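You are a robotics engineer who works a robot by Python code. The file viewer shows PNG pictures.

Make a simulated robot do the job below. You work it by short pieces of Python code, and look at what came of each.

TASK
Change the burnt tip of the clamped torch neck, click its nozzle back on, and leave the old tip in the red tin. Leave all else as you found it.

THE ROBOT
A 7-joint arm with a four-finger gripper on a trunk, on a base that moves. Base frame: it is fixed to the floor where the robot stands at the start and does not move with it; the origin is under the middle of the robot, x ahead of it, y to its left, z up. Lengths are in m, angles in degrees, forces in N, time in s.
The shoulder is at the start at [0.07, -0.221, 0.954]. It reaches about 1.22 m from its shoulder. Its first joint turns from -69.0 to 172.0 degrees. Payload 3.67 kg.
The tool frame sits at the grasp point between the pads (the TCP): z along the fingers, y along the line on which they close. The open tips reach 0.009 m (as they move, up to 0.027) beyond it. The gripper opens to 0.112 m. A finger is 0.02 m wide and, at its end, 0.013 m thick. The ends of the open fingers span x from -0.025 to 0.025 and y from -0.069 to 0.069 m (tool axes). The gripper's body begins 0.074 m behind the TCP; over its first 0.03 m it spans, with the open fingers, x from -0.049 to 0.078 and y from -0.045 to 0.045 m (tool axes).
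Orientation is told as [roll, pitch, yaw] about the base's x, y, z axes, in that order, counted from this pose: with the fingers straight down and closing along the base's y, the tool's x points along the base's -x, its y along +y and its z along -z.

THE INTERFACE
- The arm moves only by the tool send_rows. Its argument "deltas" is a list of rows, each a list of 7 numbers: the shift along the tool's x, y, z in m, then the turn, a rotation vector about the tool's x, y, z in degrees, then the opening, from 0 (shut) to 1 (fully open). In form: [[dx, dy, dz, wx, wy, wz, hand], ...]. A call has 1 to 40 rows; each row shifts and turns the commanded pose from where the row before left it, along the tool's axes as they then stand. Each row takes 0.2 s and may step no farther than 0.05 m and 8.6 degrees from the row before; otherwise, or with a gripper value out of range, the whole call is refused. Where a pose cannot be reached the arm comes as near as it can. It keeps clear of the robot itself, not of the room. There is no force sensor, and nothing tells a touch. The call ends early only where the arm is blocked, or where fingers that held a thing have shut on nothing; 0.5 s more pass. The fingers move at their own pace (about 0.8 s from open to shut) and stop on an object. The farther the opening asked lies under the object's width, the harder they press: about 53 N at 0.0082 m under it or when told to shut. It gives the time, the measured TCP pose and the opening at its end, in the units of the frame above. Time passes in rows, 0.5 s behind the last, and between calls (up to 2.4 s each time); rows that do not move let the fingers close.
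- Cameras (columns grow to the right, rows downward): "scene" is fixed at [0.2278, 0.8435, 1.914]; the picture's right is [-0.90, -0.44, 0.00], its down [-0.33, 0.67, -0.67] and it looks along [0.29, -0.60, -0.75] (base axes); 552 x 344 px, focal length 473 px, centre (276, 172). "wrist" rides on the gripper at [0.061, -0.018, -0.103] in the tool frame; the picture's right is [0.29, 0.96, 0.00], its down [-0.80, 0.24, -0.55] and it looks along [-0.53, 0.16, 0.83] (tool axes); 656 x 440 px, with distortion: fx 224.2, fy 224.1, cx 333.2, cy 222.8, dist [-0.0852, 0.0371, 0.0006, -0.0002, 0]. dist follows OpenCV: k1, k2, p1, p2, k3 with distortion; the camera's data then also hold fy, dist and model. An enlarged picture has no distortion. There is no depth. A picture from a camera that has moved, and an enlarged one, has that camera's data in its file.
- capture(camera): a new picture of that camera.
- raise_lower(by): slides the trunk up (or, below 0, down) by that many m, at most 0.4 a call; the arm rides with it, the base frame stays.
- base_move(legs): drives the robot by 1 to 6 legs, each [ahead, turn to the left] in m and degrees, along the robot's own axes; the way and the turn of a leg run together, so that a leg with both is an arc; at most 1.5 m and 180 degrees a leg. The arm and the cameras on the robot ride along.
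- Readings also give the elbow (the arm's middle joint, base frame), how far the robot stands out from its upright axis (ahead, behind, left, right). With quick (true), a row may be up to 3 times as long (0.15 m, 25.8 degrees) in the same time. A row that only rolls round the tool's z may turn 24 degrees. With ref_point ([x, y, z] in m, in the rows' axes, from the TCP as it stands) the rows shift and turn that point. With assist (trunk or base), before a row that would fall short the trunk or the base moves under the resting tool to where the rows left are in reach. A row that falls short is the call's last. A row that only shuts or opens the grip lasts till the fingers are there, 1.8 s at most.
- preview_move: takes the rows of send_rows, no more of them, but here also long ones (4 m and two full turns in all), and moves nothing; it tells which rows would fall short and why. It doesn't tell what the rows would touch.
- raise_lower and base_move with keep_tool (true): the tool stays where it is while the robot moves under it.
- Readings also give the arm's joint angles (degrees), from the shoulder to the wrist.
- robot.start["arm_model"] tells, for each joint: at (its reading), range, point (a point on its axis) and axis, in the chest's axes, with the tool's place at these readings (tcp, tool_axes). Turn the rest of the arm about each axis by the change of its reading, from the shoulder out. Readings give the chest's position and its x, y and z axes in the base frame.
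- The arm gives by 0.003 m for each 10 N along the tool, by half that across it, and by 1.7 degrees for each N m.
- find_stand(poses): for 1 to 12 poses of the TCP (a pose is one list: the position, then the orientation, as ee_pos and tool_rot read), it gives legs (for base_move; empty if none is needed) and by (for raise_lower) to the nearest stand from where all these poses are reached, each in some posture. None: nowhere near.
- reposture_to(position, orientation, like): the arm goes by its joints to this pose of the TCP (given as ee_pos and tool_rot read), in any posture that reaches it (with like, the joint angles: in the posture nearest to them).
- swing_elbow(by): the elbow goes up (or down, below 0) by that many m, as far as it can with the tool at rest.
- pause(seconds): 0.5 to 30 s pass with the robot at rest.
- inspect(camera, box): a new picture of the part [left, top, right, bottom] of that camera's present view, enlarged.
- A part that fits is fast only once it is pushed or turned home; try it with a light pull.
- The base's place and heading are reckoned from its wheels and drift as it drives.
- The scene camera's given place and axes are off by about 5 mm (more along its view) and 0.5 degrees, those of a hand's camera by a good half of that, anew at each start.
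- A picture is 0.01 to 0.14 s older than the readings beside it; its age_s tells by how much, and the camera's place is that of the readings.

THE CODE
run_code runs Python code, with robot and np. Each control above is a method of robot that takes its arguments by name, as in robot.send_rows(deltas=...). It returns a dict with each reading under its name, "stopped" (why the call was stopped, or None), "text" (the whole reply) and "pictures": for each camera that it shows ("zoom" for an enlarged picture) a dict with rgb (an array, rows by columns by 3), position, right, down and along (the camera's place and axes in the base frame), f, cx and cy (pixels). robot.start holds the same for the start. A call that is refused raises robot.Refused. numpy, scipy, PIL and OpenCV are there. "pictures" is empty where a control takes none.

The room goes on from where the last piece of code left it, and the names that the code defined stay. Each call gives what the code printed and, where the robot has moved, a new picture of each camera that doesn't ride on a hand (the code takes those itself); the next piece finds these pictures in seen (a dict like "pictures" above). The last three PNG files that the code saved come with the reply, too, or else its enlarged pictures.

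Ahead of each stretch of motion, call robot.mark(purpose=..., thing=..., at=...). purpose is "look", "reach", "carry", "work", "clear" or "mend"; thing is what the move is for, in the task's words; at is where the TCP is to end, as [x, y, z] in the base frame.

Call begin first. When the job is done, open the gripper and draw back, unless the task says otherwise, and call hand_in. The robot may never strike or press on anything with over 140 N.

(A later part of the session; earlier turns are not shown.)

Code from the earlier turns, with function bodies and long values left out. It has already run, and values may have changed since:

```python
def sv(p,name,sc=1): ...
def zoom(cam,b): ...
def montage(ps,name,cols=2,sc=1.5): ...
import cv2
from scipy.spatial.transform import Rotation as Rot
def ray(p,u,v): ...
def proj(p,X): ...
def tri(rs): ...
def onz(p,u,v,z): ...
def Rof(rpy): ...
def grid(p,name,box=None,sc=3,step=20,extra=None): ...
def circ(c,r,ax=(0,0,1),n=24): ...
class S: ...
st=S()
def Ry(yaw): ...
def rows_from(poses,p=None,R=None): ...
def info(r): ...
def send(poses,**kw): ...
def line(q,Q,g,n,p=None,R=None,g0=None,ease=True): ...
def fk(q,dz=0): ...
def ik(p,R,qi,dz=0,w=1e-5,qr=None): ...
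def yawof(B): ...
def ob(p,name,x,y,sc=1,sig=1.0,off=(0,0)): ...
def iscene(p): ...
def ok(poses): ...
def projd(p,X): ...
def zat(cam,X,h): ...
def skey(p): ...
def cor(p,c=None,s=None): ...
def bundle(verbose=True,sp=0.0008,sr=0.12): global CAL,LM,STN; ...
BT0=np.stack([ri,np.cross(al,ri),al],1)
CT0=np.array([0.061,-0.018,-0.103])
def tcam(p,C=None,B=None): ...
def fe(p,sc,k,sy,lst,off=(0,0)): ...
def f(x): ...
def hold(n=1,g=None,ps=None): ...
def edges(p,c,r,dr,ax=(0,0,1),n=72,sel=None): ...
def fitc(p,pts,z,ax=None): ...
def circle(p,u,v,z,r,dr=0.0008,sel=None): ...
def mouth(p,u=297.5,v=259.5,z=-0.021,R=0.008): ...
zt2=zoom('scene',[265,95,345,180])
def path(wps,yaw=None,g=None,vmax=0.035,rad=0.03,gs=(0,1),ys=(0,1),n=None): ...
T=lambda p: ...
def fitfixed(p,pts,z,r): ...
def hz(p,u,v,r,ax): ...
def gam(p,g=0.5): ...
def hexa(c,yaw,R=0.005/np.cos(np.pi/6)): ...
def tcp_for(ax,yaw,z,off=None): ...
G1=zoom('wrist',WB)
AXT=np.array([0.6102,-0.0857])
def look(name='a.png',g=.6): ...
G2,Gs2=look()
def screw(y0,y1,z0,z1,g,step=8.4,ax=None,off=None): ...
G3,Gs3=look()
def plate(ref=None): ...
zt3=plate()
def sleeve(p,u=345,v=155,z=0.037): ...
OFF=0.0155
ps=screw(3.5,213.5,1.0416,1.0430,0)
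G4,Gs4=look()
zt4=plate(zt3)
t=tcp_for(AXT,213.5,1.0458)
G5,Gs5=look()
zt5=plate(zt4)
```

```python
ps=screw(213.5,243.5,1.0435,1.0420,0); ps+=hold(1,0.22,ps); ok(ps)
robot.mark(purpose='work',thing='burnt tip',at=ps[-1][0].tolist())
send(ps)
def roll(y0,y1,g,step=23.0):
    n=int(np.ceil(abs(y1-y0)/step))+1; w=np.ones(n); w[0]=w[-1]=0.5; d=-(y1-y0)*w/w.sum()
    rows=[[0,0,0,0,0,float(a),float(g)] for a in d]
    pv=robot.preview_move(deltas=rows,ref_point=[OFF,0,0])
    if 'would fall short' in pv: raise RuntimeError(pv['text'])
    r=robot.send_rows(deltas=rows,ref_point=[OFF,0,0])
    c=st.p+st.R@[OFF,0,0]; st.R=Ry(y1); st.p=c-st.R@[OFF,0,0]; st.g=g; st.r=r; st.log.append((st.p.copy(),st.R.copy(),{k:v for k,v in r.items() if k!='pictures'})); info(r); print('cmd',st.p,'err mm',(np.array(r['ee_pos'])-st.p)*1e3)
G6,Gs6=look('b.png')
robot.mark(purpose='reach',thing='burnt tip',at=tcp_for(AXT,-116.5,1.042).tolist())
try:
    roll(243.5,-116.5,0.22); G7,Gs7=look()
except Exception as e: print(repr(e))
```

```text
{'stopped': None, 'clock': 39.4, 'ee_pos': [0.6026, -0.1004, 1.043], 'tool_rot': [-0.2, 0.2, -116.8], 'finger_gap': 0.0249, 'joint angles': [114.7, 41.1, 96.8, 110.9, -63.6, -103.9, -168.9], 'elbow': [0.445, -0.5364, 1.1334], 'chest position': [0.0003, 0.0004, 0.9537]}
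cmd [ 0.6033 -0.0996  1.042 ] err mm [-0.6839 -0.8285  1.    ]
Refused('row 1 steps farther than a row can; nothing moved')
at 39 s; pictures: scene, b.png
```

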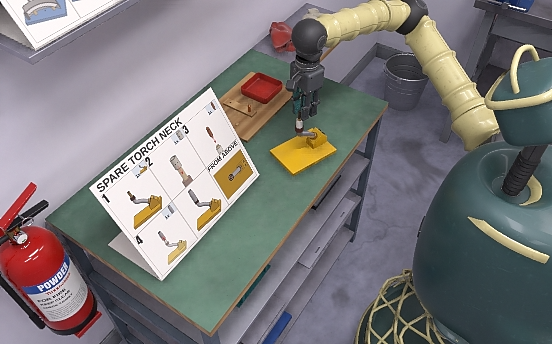

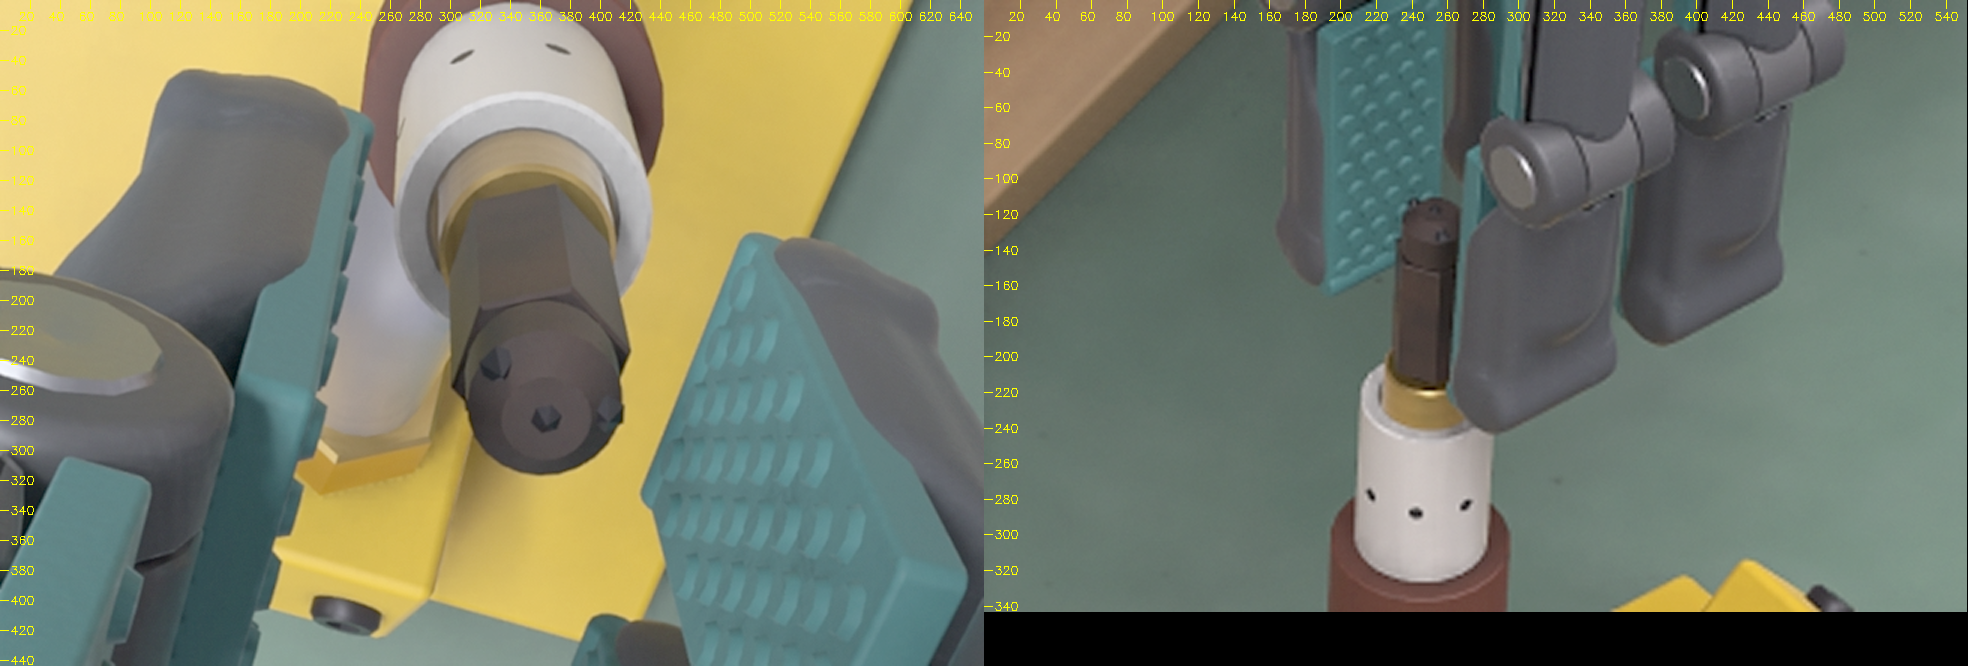

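```python
def spin(deg,g_end=0.27):
    # deg: change of yaw; pure roll with the fingers wide of the tip
    n=int(np.ceil(abs(deg)/24))+1; w=np.ones(n); w[0]=w[-1]=0.5; d=-deg*w/w.sum()*0.99999
    rows=[[0,0,0,0,0,0,0.55]]+[[0,0,0,0,0,float(a),0.55] for a in d]; rows[-1][6]=0.46
    rows.append([0,0,0,0,0,0,g_end])
    pv=robot.preview_move(deltas=rows)
    if 'would fall short' in pv: raise RuntimeError(pv['text'])
    r=robot.send_rows(deltas=rows)
    st.R=st.R@Rot.from_rotvec([0,0,d.sum()],degrees=True).as_matrix(); st.g=g_end; st.r=r; st.log.append((st.p.copy(),st.R.copy(),{k:v for k,v in r.items() if k!='pictures'})); info(r); print('cmd',st.p,'err mm',(np.array(r['ee_pos'])-st.p)*1e3)
robot.mark(purpose='reach',thing='burnt tip',at=st.p.tolist())
spin(-360); G7,Gs7=look(); grid(gam(G7,.6),'b.png',box=[200,0,500,400],sc=3); print(st.r['text'])
```

```text
{'stopped': None, 'clock': 44.2, 'ee_pos': [0.6026, -0.102, 1.0425], 'tool_rot': [-0.2, 0.3, -116.7], 'finger_gap': 0.0298, 'joint angles': [163.3, 19.9, 32.3, 111.0, -27.6, -67.1, 156.5], 'elbow': [0.2409, -0.3804, 1.4217], 'chest position': [-0.0005, 0.0006, 0.9551]}
cmd [ 0.6033 -0.0996  1.042 ] err mm [-0.6839 -2.4285  0.5   ]
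clock: 44.2
ee_pos: [0.6026, -0.102, 1.0425]
tool_rot: [-0.2, 0.3, -116.7]
finger_gap: 0.0298
joint angles: [163.3, 19.9, 32.3, 111.0, -27.6, -67.1, 156.5]
elbow: [0.2409, -0.3804, 1.4217]
joints allow a turn about the tool's z of: [30.0, -360.0]
trunk travel left (down, up): [-0.402, 0.438]
robot x, y, heading: [-0.0024, -0.0009, 0.3]
stands out: [0.668, 0.28, 0.3, 0.47]
chest position: [-0.0005, 0.0006, 0.9551]
chest axes: [[1.0, 0.0, -0.0001], [0.0, 1.0, 0.0004], [0.0001, -0.0004, 1.0]]
at 44 s; pictures: scene, a.png, b.png
```

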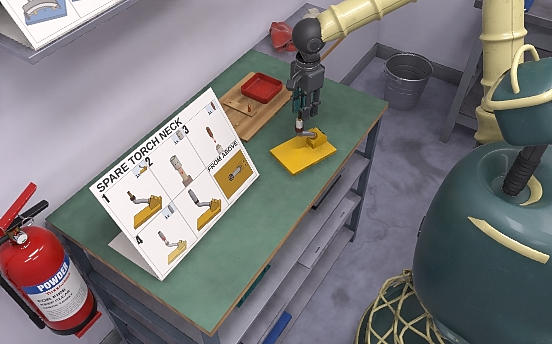

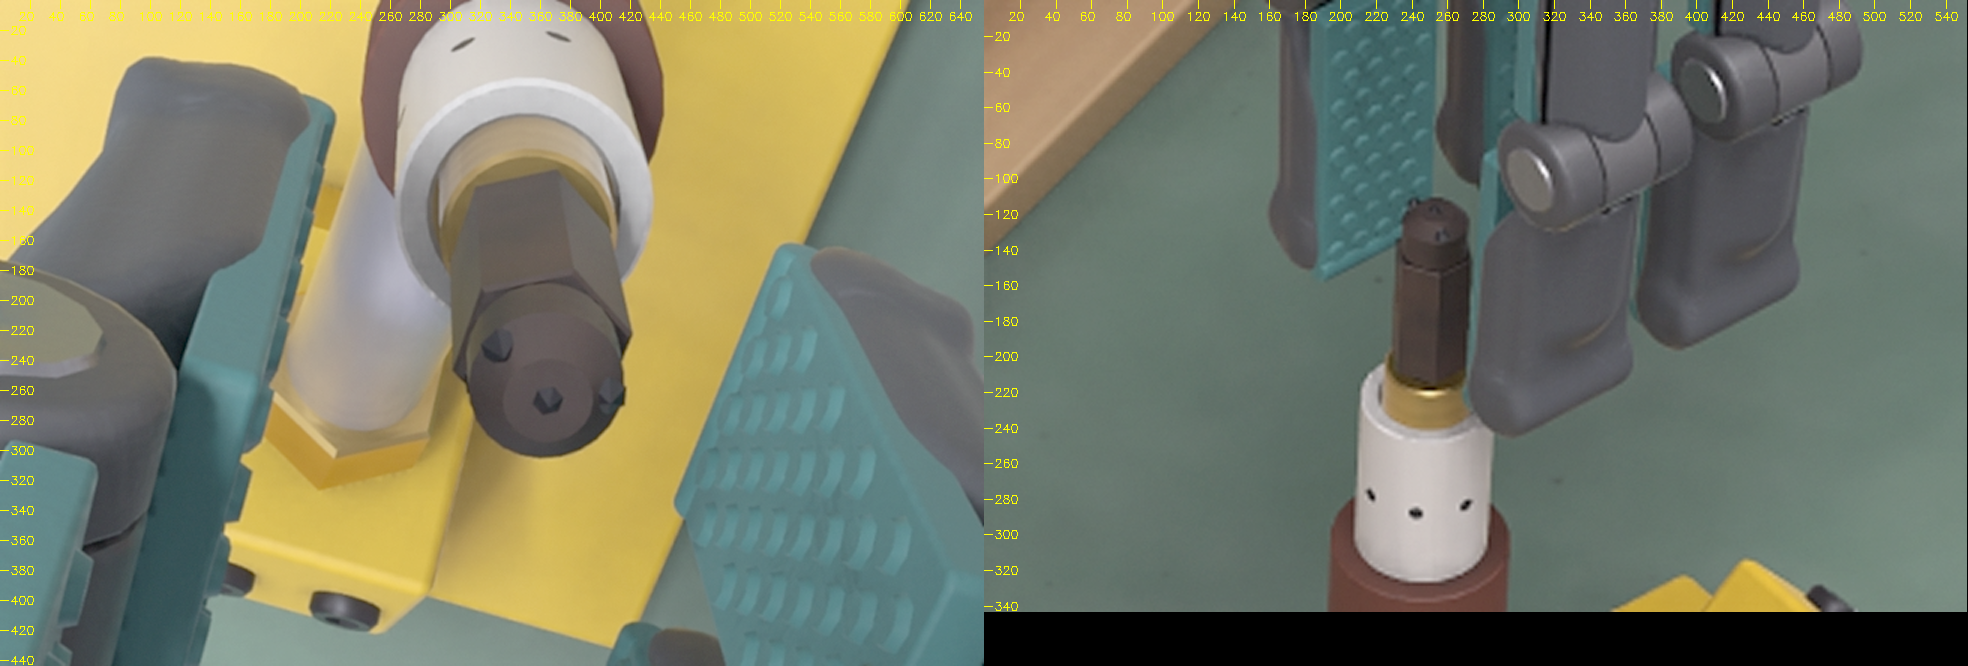

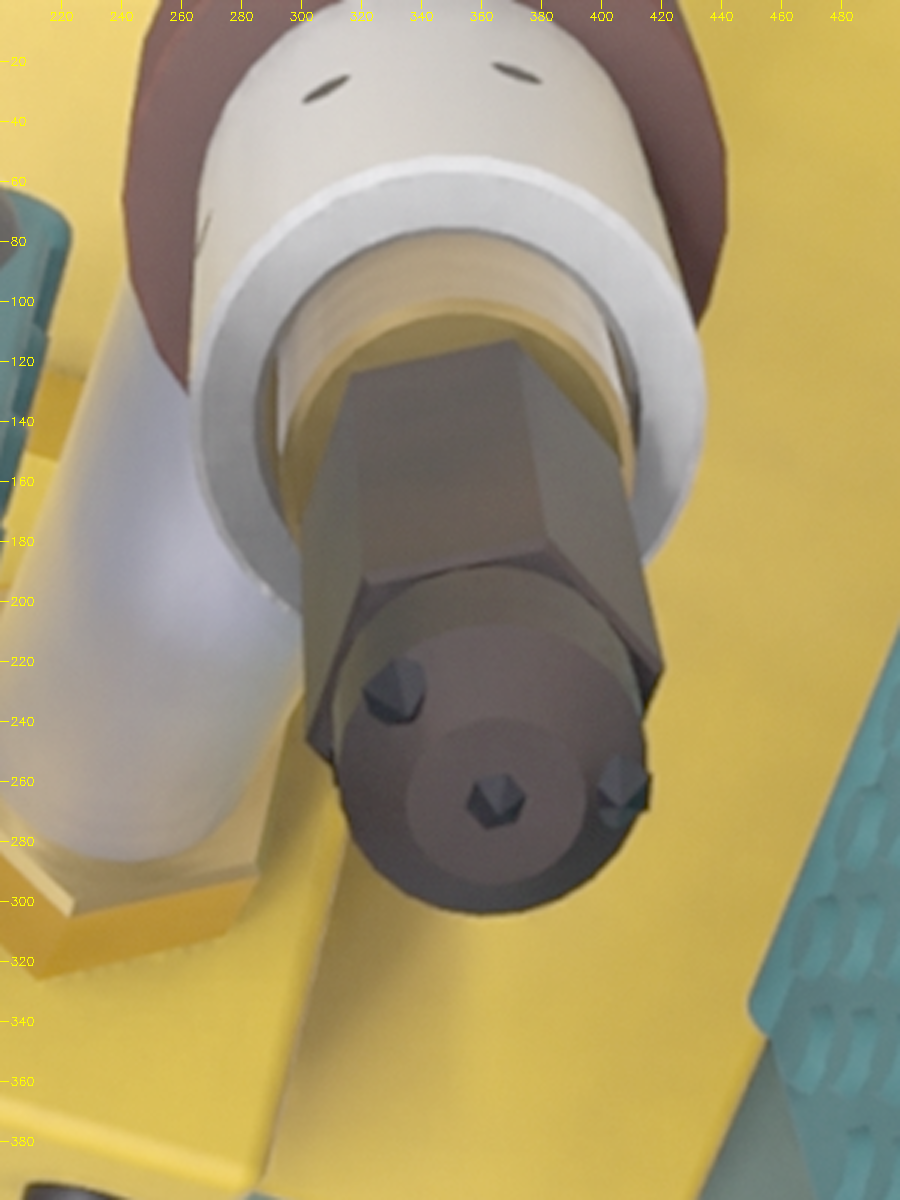

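```python
CN=np.array([0,0.0019,0])  # gripper's centre line as the nominal camera sees it
def world(p,Xt,rd):
    R=Rof(rd['tool_rot']); a=np.array(rd['ee_pos'])+R@(Xt-CN)
    Bc=np.stack([p['right'],p['down'],p['along']],1); Rc=Bc@BT0.T; b=p['position']+Rc@(Xt-CN-CT0)
    return a,b
for p,uv,z,rd in [(G1,(360,280.4),0.0047,[l for l in st.log if abs(l[2]['clock']-27.7)<.06][0][2]),(G2,(354,287),0.0035,[l for l in st.log if abs(l[2]['clock']-28.8)<.06][0][2]),(G3,(353.5,288.5),0.0035,[l for l in st.log if abs(l[2]['clock']-31.8)<.06][0][2]),(G4,(353.5,287.5),0.0035,[l for l in st.log if abs(l[2]['clock']-37.1)<.06][0][2]),(G6,(364,279),0.004,st.log[-2][2]),(G7,(365,266.5),0.004,st.log[-1][2])]:
    X=onz(T(p),*uv,z); print(X,world(p,X,rd))
```

```text
[0.0162 0.0024 0.0047] (array([ 0.6103, -0.0856,  1.0378]), array([ 0.6097, -0.0857,  1.0385]))
[0.0159 0.0019 0.0035] (array([ 0.611 , -0.0856,  1.0384]), array([ 0.6113, -0.0849,  1.0361]))
[0.0158 0.0019 0.0035] (array([ 0.6093, -0.0847,  1.0376]), array([ 0.6117, -0.0855,  1.0363]))
[0.0159 0.0018 0.0035] (array([ 0.6101, -0.0856,  1.038 ]), array([ 0.6101, -0.0839,  1.0387]))
[0.0167 0.0026 0.004 ] (array([ 0.6107, -0.0858,  1.0391]), array([ 0.6112, -0.0842,  1.039 ]))
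[0.0179 0.0023 0.004 ] (array([ 0.611 , -0.0862,  1.0386]), array([ 0.6105, -0.0833,  1.0379]))
at 44 s; pictures: none, as the robot has not moved
```

```python
AXT=np.array([0.6108,-0.0851])
def track(p,ref,uv,h=14):
    a=cv2.cvtColor(gam(ref,.5)['rgb'],cv2.COLOR_RGB2GRAY).astype(np.float32); b=cv2.cvtColor(gam(p,.5)['rgb'],cv2.COLOR_RGB2GRAY).astype(np.float32)
    u,v=int(round(uv[0])),int(round(uv[1])); tp=a[v-h:v+h+1,u-h:u+h+1]; S=40; v0=max(0,v-h-S); u0=max(0,u-h-S)
    m=cv2.matchTemplate(b[v0:v+h+S+1,u0:u+h+S+1],tp,cv2.TM_CCOEFF_NORMED); j,i=np.unravel_index(m.argmax(),m.shape)
    dx=dy=0
    if 0<i<m.shape[1]-1 and 0<j<m.shape[0]-1:
        dx=0.5*(m[j,i-1]-m[j,i+1])/(m[j,i-1]-2*m[j,i]+m[j,i+1]); dy=0.5*(m[j-1,i]-m[j+1,i])/(m[j-1,i]-2*m[j,i]+m[j+1,i])
    return np.array([u0+i+h+dx+uv[0]-u,v0+j+h+dy+uv[1]-v]),m.max()
t=tcp_for(AXT,-116.5,1.0418)
robot.mark(purpose='reach',thing='burnt tip',at=t.tolist())
send([(t,Ry(-116.5),0.17),(t,Ry(-116.5),0.11),(t,Ry(-116.5),0.0)])
G8,Gs8=look('b.png'); uv,sc=track(G8,G7,(365,266.5)); X=onz(T(G8),*uv,0.0035); print(uv,sc,X)
if sc>0.6 and 0.013<X[0]<0.019:
    OFF=float(X[0])
    ps=screw(-116.5,63.5,1.0425,1.0445,0); ok(ps)
    robot.mark(purpose='work',thing='burnt tip',at=ps[-1][0].tolist())
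    send(ps); G9,Gs9=look(); zt6=plate(zt5); print(sleeve(G8),sleeve(G9))
```

```text
{'stopped': None, 'clock': 45.6, 'ee_pos': [0.6031, -0.1017, 1.0425], 'tool_rot': [0.3, 0.0, -116.8], 'finger_gap': 0.0113, 'joint angles': [163.4, 19.6, 32.2, 111.0, -27.7, -67.0, 156.6], 'elbow': [0.2424, -0.3775, 1.4236], 'chest position': [-0.0004, 0.0005, 0.9551]}
cmd [ 0.6039 -0.099   1.0418] err mm [-0.7839 -2.7285  0.7   ]
[358.8022 271.0972] 0.6783704 [0.0175 0.0018 0.0035]
{'stopped': None, 'clock': 50.4, 'ee_pos': [0.6184, -0.0698, 1.0435], 'tool_rot': [-0.2, -0.1, 63.6], 'finger_gap': 0.0113, 'joint angles': [134.7, 35.6, 71.1, 108.1, -53.9, -88.3, 2.2], 'elbow': [0.3938, -0.4936, 1.2557], 'chest position': [0.0005, -0.0003, 0.9543]}
cmd [ 0.6186 -0.0694  1.0445] err mm [-0.2063 -0.3571 -1.    ]
Traceback (most recent call last):
  File "code41", line 18, in <module>
    send(ps); G9,Gs9=look(); zt6=plate(zt5); print(sleeve(G8),sleeve(G9))
                                                              ~~~~~~^^^^
  File "code36", line 5, in sleeve
    pts=edges(q,c,r,dr if k==0 else 0.0003,n=144,sel=lambda a:25<a<108); c,e=fitfixed(q,pts,z,r)
                                                                             ~~~~~~~~^^^^^^^^^^^
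  File "code27", line 6, in fitfixed
    X=np.array([onz(p,u,v,z) for u,v in pts])[:,:2]; c0,_,_=fitc(p,pts,z)
      ~~~~~~~~~~~~~~~~~~~~~~~~~~~~~~~~~~~~~~~^^^^^^
IndexError: too many indices for array: array is 1-dimensional, but 2 were indexed
at 50 s; pictures: scene, b.png, a.png, p.png
```

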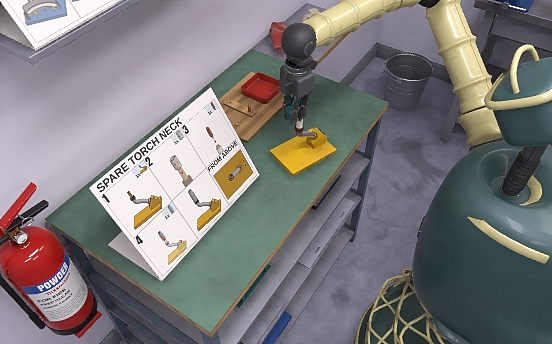

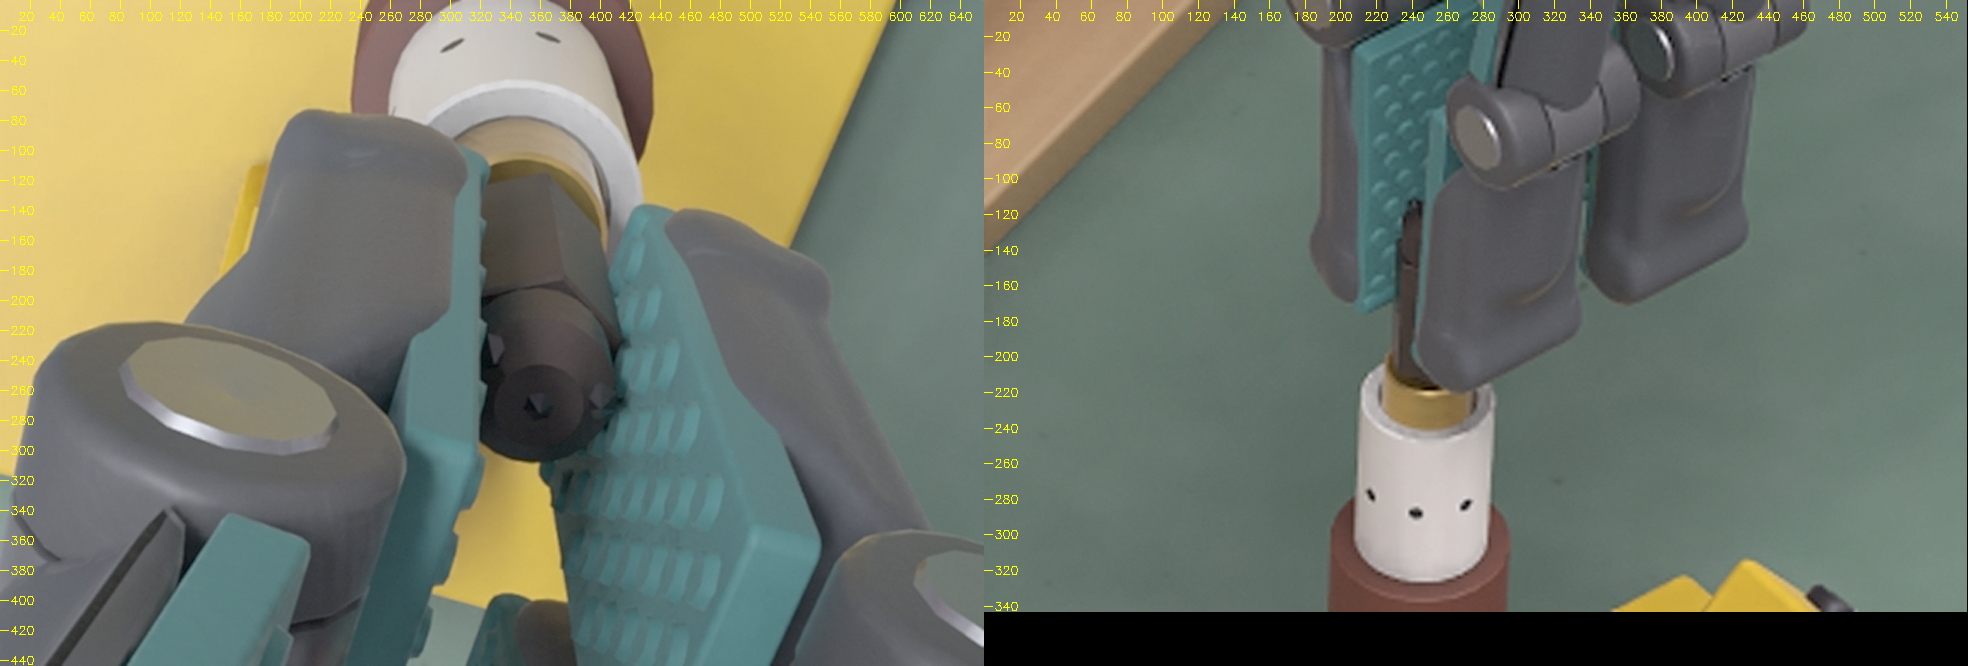

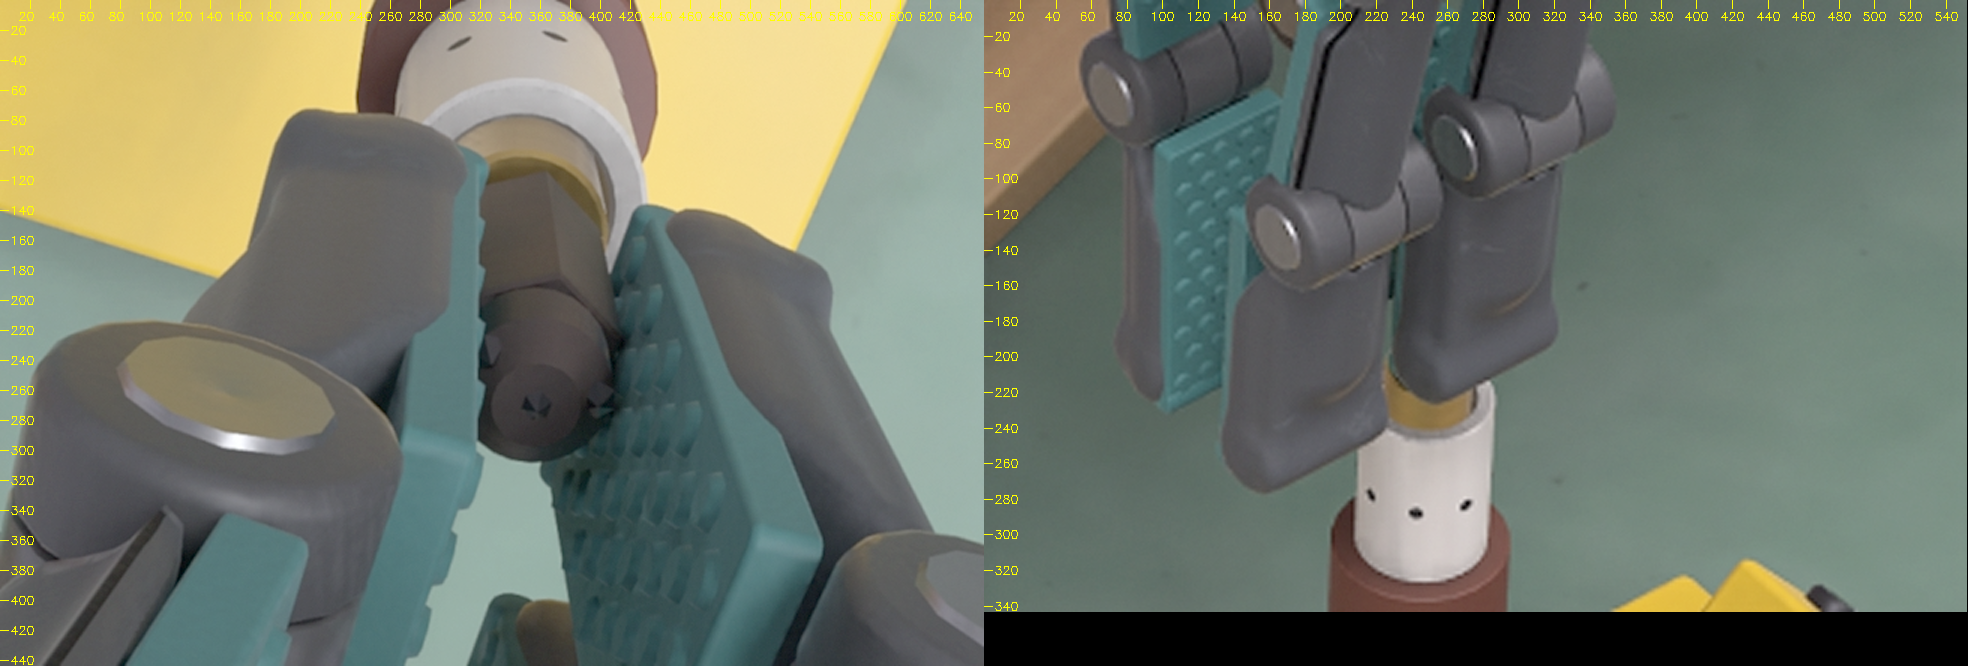

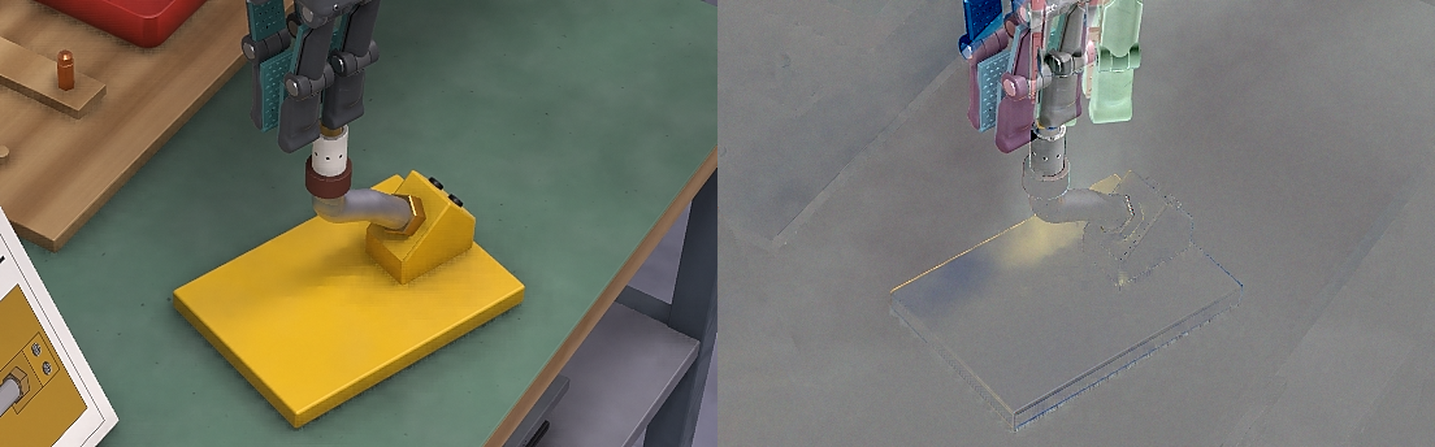

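```python
ps=screw(63.5,243.5,1.0448,1.0465,0); ok(ps)
robot.mark(purpose='work',thing='burnt tip',at=ps[-1][0].tolist())
send(ps); G10,Gs10=look(); zt7=plate(zt6)
```

```text
{'stopped': None, 'clock': 55.3, 'ee_pos': [0.6035, -0.1008, 1.0439], 'tool_rot': [-0.1, 0.0, -116.5], 'finger_gap': 0.0113, 'joint angles': [115.8, 41.1, 95.6, 110.8, -63.1, -103.6, -169.6], 'elbow': [0.4435, -0.5362, 1.1384], 'chest position': [0.0009, -0.0, 0.9544]}
cmd [ 0.603  -0.1008  1.0465] err mm [ 0.5063 -0.0429 -2.6   ]
at 55 s; pictures: scene, a.png, p.png
```

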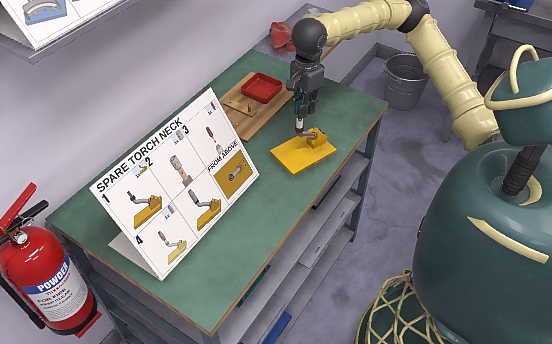

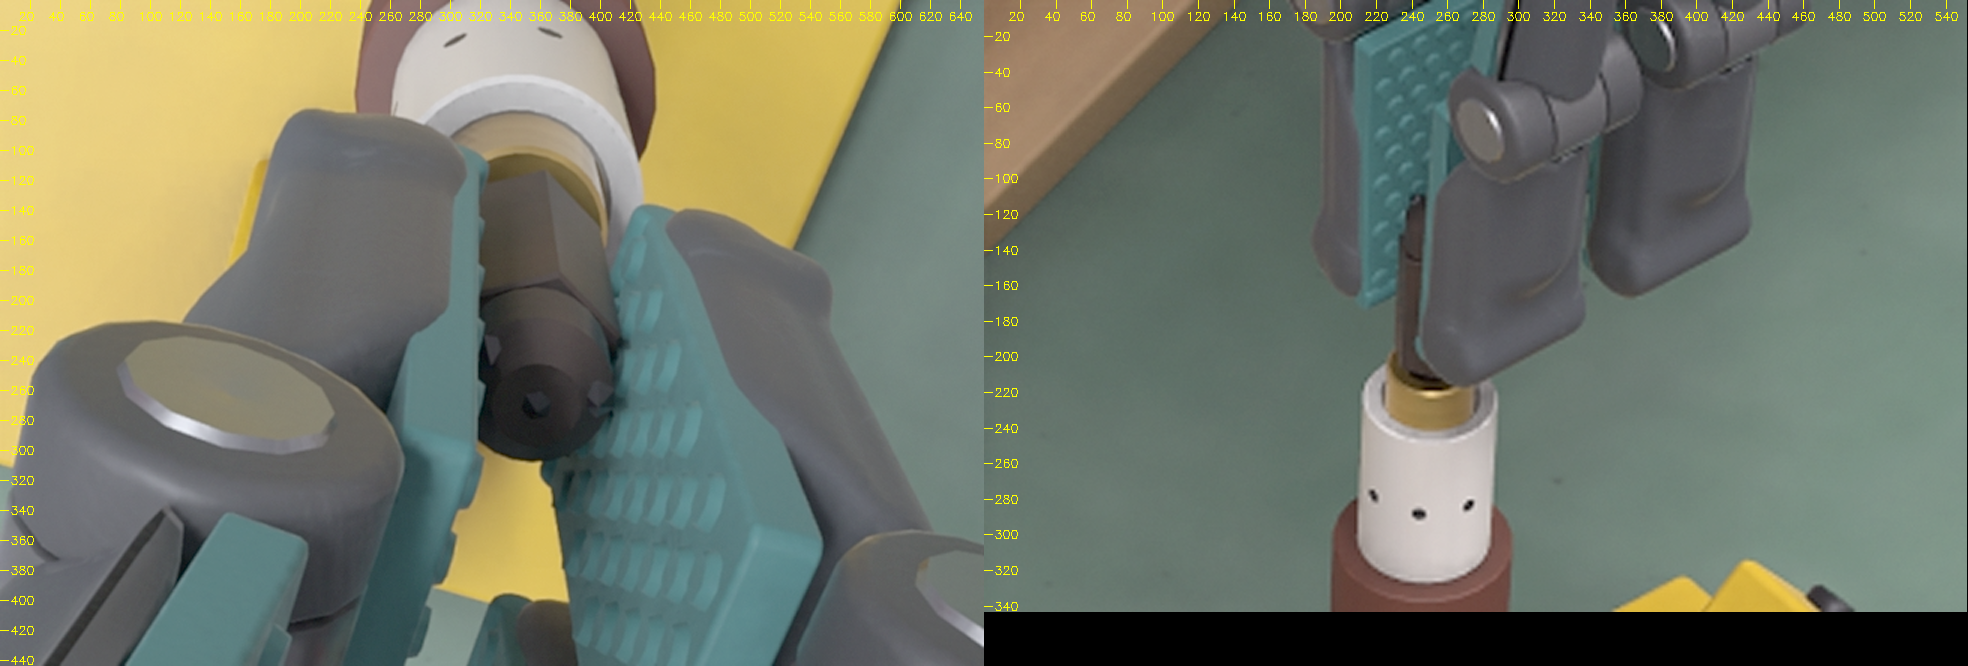

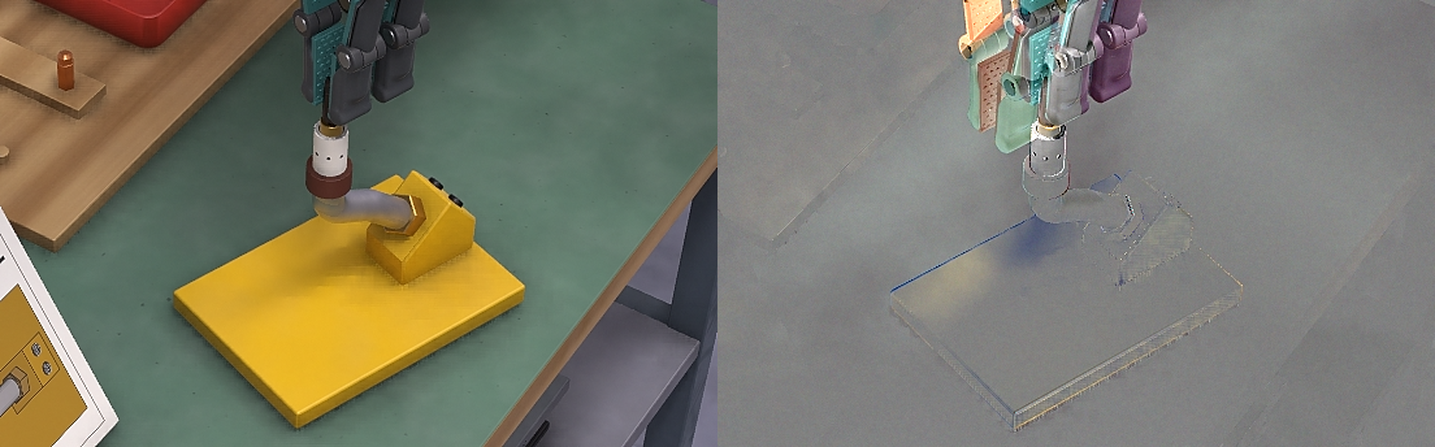

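```python
def regrip(z,deg,yaw,ref,refuv,thing,ztop,shift=(0,0,0)):
    global OFF
    OFF=0.0155
    t=tcp_for(AXT,yaw,z)
    robot.mark(purpose='reach',thing=thing,at=t.tolist())
    p1=st.p.copy(); p1[2]=z
    pre=rows_from([(p1,st.R,0.0),(p1,st.R,0.3),(t,st.R,0.55)])
    n=int(np.ceil(abs(deg)/24))+1; w=np.ones(n); w[0]=w[-1]=0.5; d=-deg*w/w.sum()*0.99999
    rows=pre+[[0,0,0,0,0,float(a),0.55] for a in d]; rows[-1][6]=0.46; rows+=[[0,0,0,0,0,0,0.2]]
    pv=robot.preview_move(deltas=rows)
    if 'would fall short' in pv: raise RuntimeError(pv['text'])
    r=robot.send_rows(deltas=rows); st.p=t; st.g=0.2; st.R=st.R@Rot.from_rotvec([0,0,d.sum()],degrees=True).as_matrix(); st.r=r; info(r); print('err mm',(np.array(r['ee_pos'])-st.p)*1e3)
    if r['stopped']: raise RuntimeError(r['text'])
    a,b=look('c.png'); uv,sc=track(a,ref,refuv,h=30); X=onz(T(a),*uv,ztop); print('open',uv,sc,X)
    if sc<0.5 or abs(X[1]-CN[1])>0.002 or not 0.012<X[0]<0.0195: raise RuntimeError('check')
    send(hold(1,0.11)+hold(1,0.0))
    a2,b2=look('b.png'); uv,sc=track(a2,ref,refuv,h=24); X2=onz(T(a2),*uv,ztop); print('shut',uv,sc,X2)
    OFF=float(X2[0]) if abs(X2[0]-X[0])<0.0012 else float(X[0]); return a,b,a2,b2
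G11,Gs11,G12,Gs12=regrip(1.0432,-360,-116.5,G7,(365,266.5),'burnt tip',0.0038)
ps=screw(-116.5,63.5,1.0440,1.0468,0); ok(ps)
robot.mark(purpose='work',thing='burnt tip',at=ps[-1][0].tolist())
send(ps); G13,Gs13=look()
```

```text
{'stopped': None, 'clock': 60.5, 'ee_pos': [0.6042, -0.1007, 1.0446], 'tool_rot': [0.1, 0.1, -116.6], 'finger_gap': 0.0223, 'joint angles': [165.0, 17.2, 29.5, 110.8, -24.2, -65.9, 153.1], 'elbow': [0.231, -0.3599, 1.4326], 'chest position': [0.0003, -0.0001, 0.9544]}
err mm [ 0.3161 -1.7285  1.4   ]
open [354.9986 268.6828] 0.91971296 [0.0175 0.0015 0.0038]
{'stopped': None, 'clock': 62.1, 'ee_pos': [0.6043, -0.1003, 1.0443], 'tool_rot': [0.0, 0.0, -116.6], 'finger_gap': 0.0114, 'joint angles': [165.0, 17.1, 29.5, 110.8, -24.1, -65.9, 153.1], 'elbow': [0.2302, -0.357, 1.4308], 'chest position': [0.0005, -0.0002, 0.9543]}
cmd [ 0.6039 -0.099   1.0432] err mm [ 0.4161 -1.3285  1.1   ]
shut [354.6547 275.3939] 0.5965196 [0.0169 0.0016 0.0038]
{'stopped': None, 'clock': 67.0, 'ee_pos': [0.6181, -0.07, 1.0458], 'tool_rot': [-0.2, -0.3, 63.6], 'finger_gap': 0.0114, 'joint angles': [136.8, 35.2, 68.6, 108.1, -52.6, -86.7, 1.2], 'elbow': [0.3838, -0.4932, 1.2719], 'chest position': [0.0009, -0.0002, 0.9545]}
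cmd [ 0.6183 -0.07    1.0468] err mm [-0.2324 -0.0077 -1.    ]
at 67 s; pictures: scene, c.png, b.png, a.png
```

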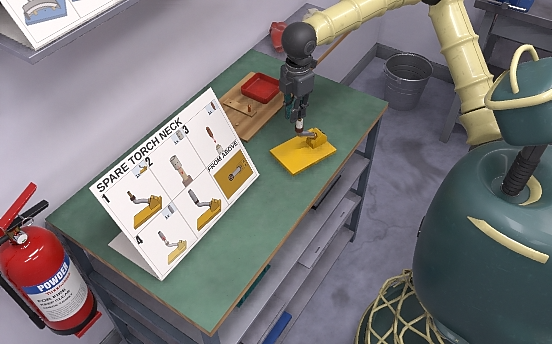

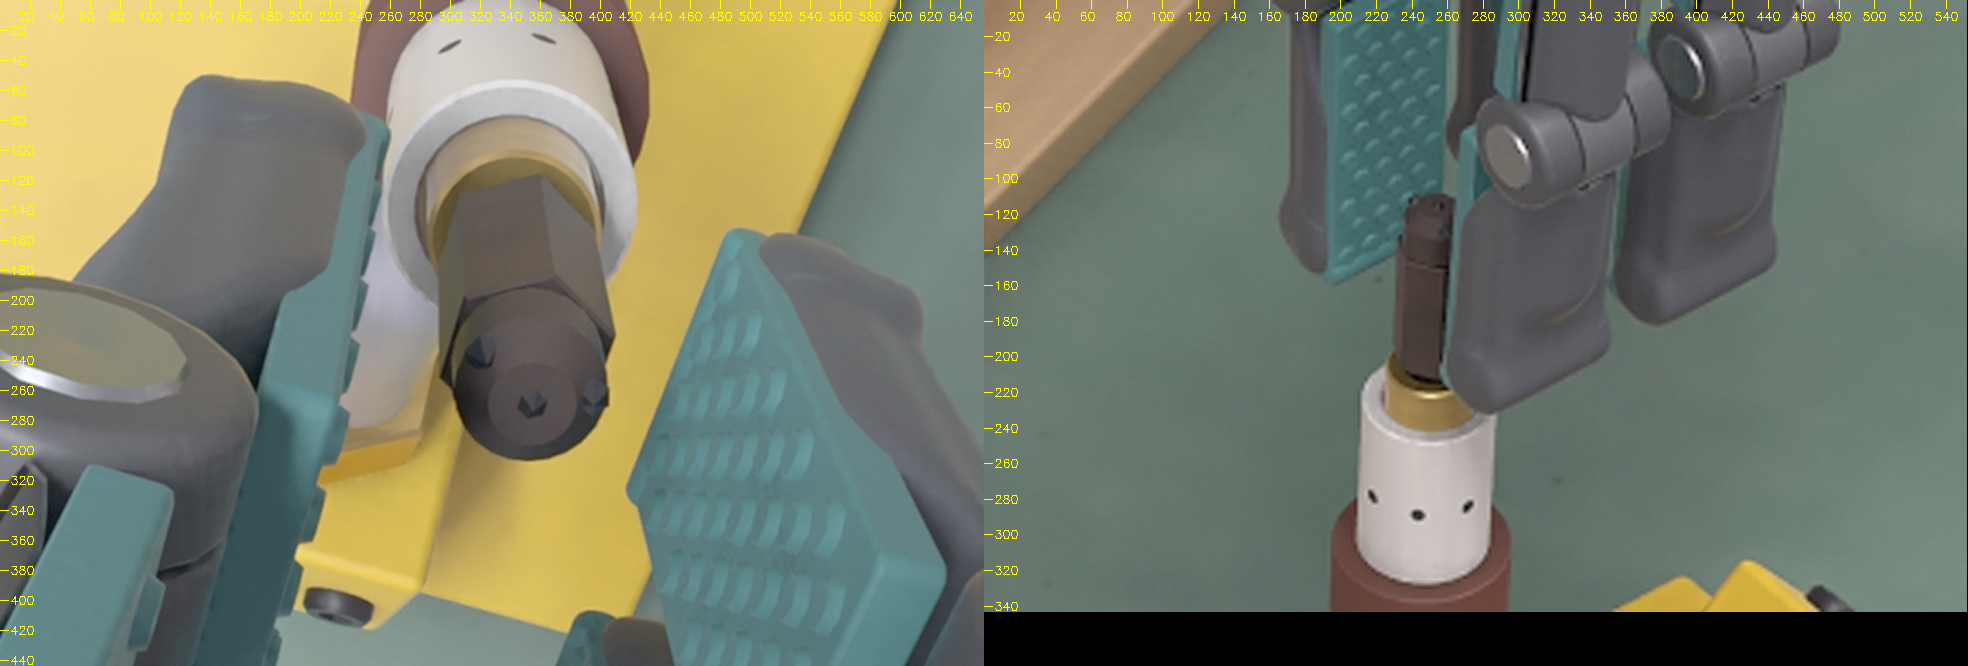

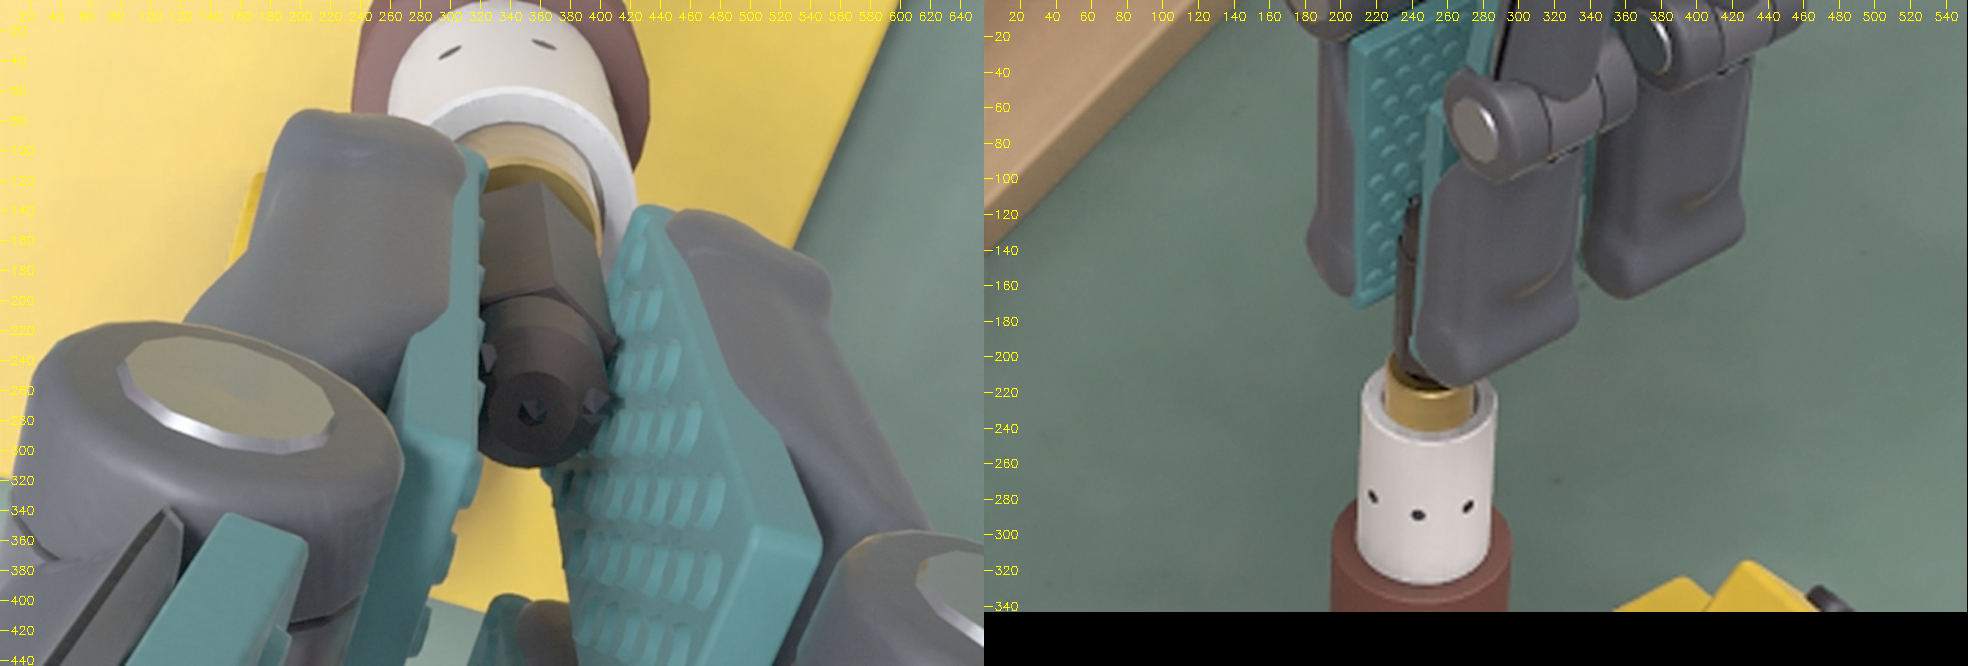

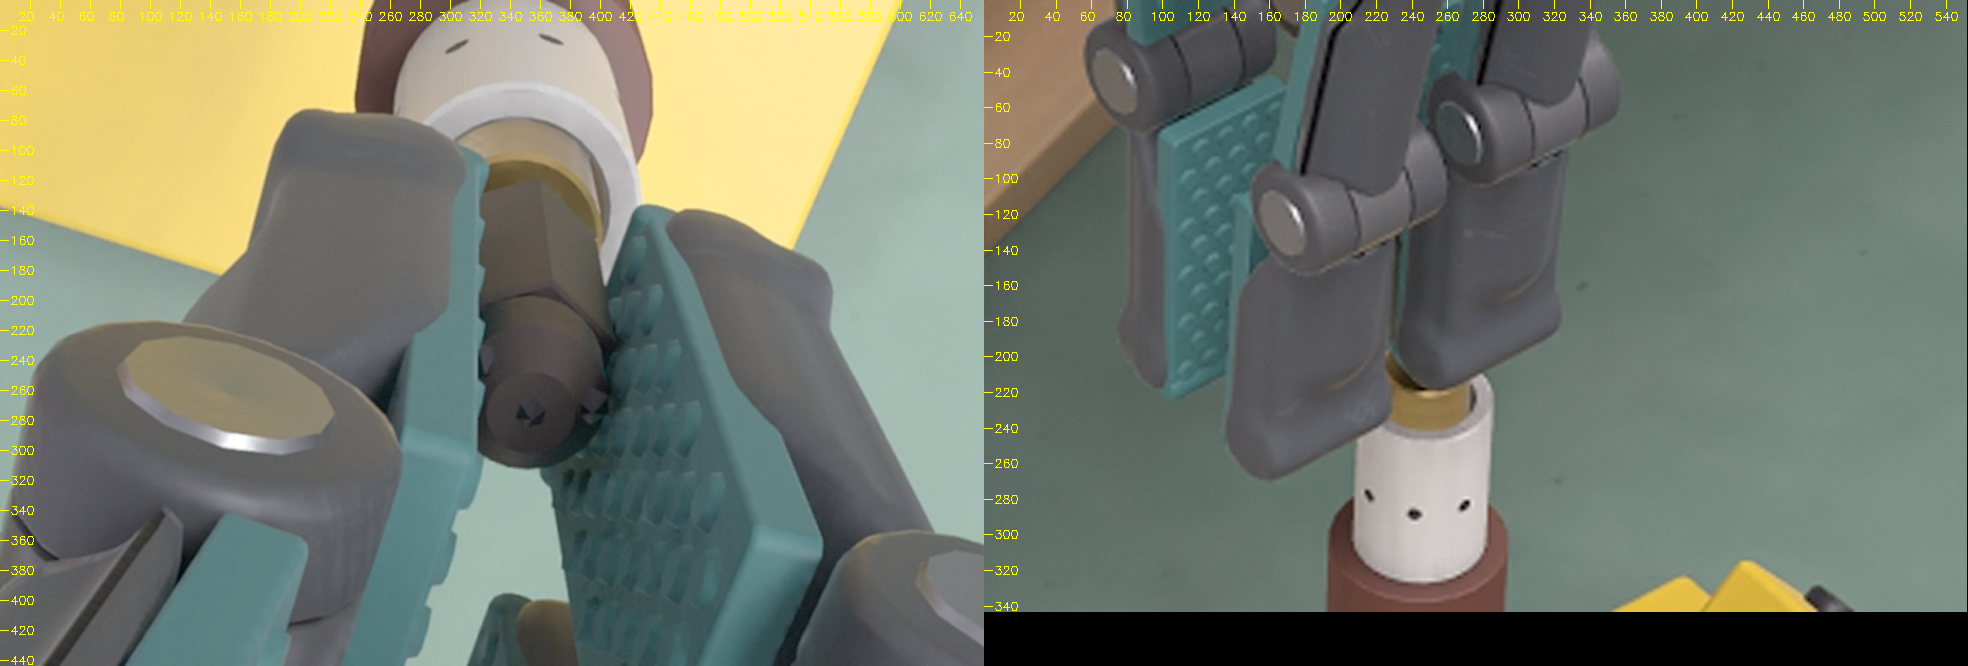

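```python
ps=screw(63.5,243.5,1.0472,1.0488,0); ok(ps)
robot.mark(purpose='work',thing='burnt tip',at=ps[-1][0].tolist())
send(ps); G14,Gs14=look(); zt8=plate(zt7)
```

```text
{'stopped': None, 'clock': 71.8, 'ee_pos': [0.6026, -0.1001, 1.0467], 'tool_rot': [0.1, 0.0, -116.5], 'finger_gap': 0.0114, 'joint angles': [117.2, 41.1, 94.3, 110.7, -62.4, -102.9, -169.8], 'elbow': [0.4387, -0.5348, 1.1433], 'chest position': [0.0008, -0.0002, 0.954]}
cmd [ 0.6033 -0.1002  1.0488] err mm [-0.6676  0.1077 -2.1   ]
at 72 s; pictures: scene, a.png, p.png
```

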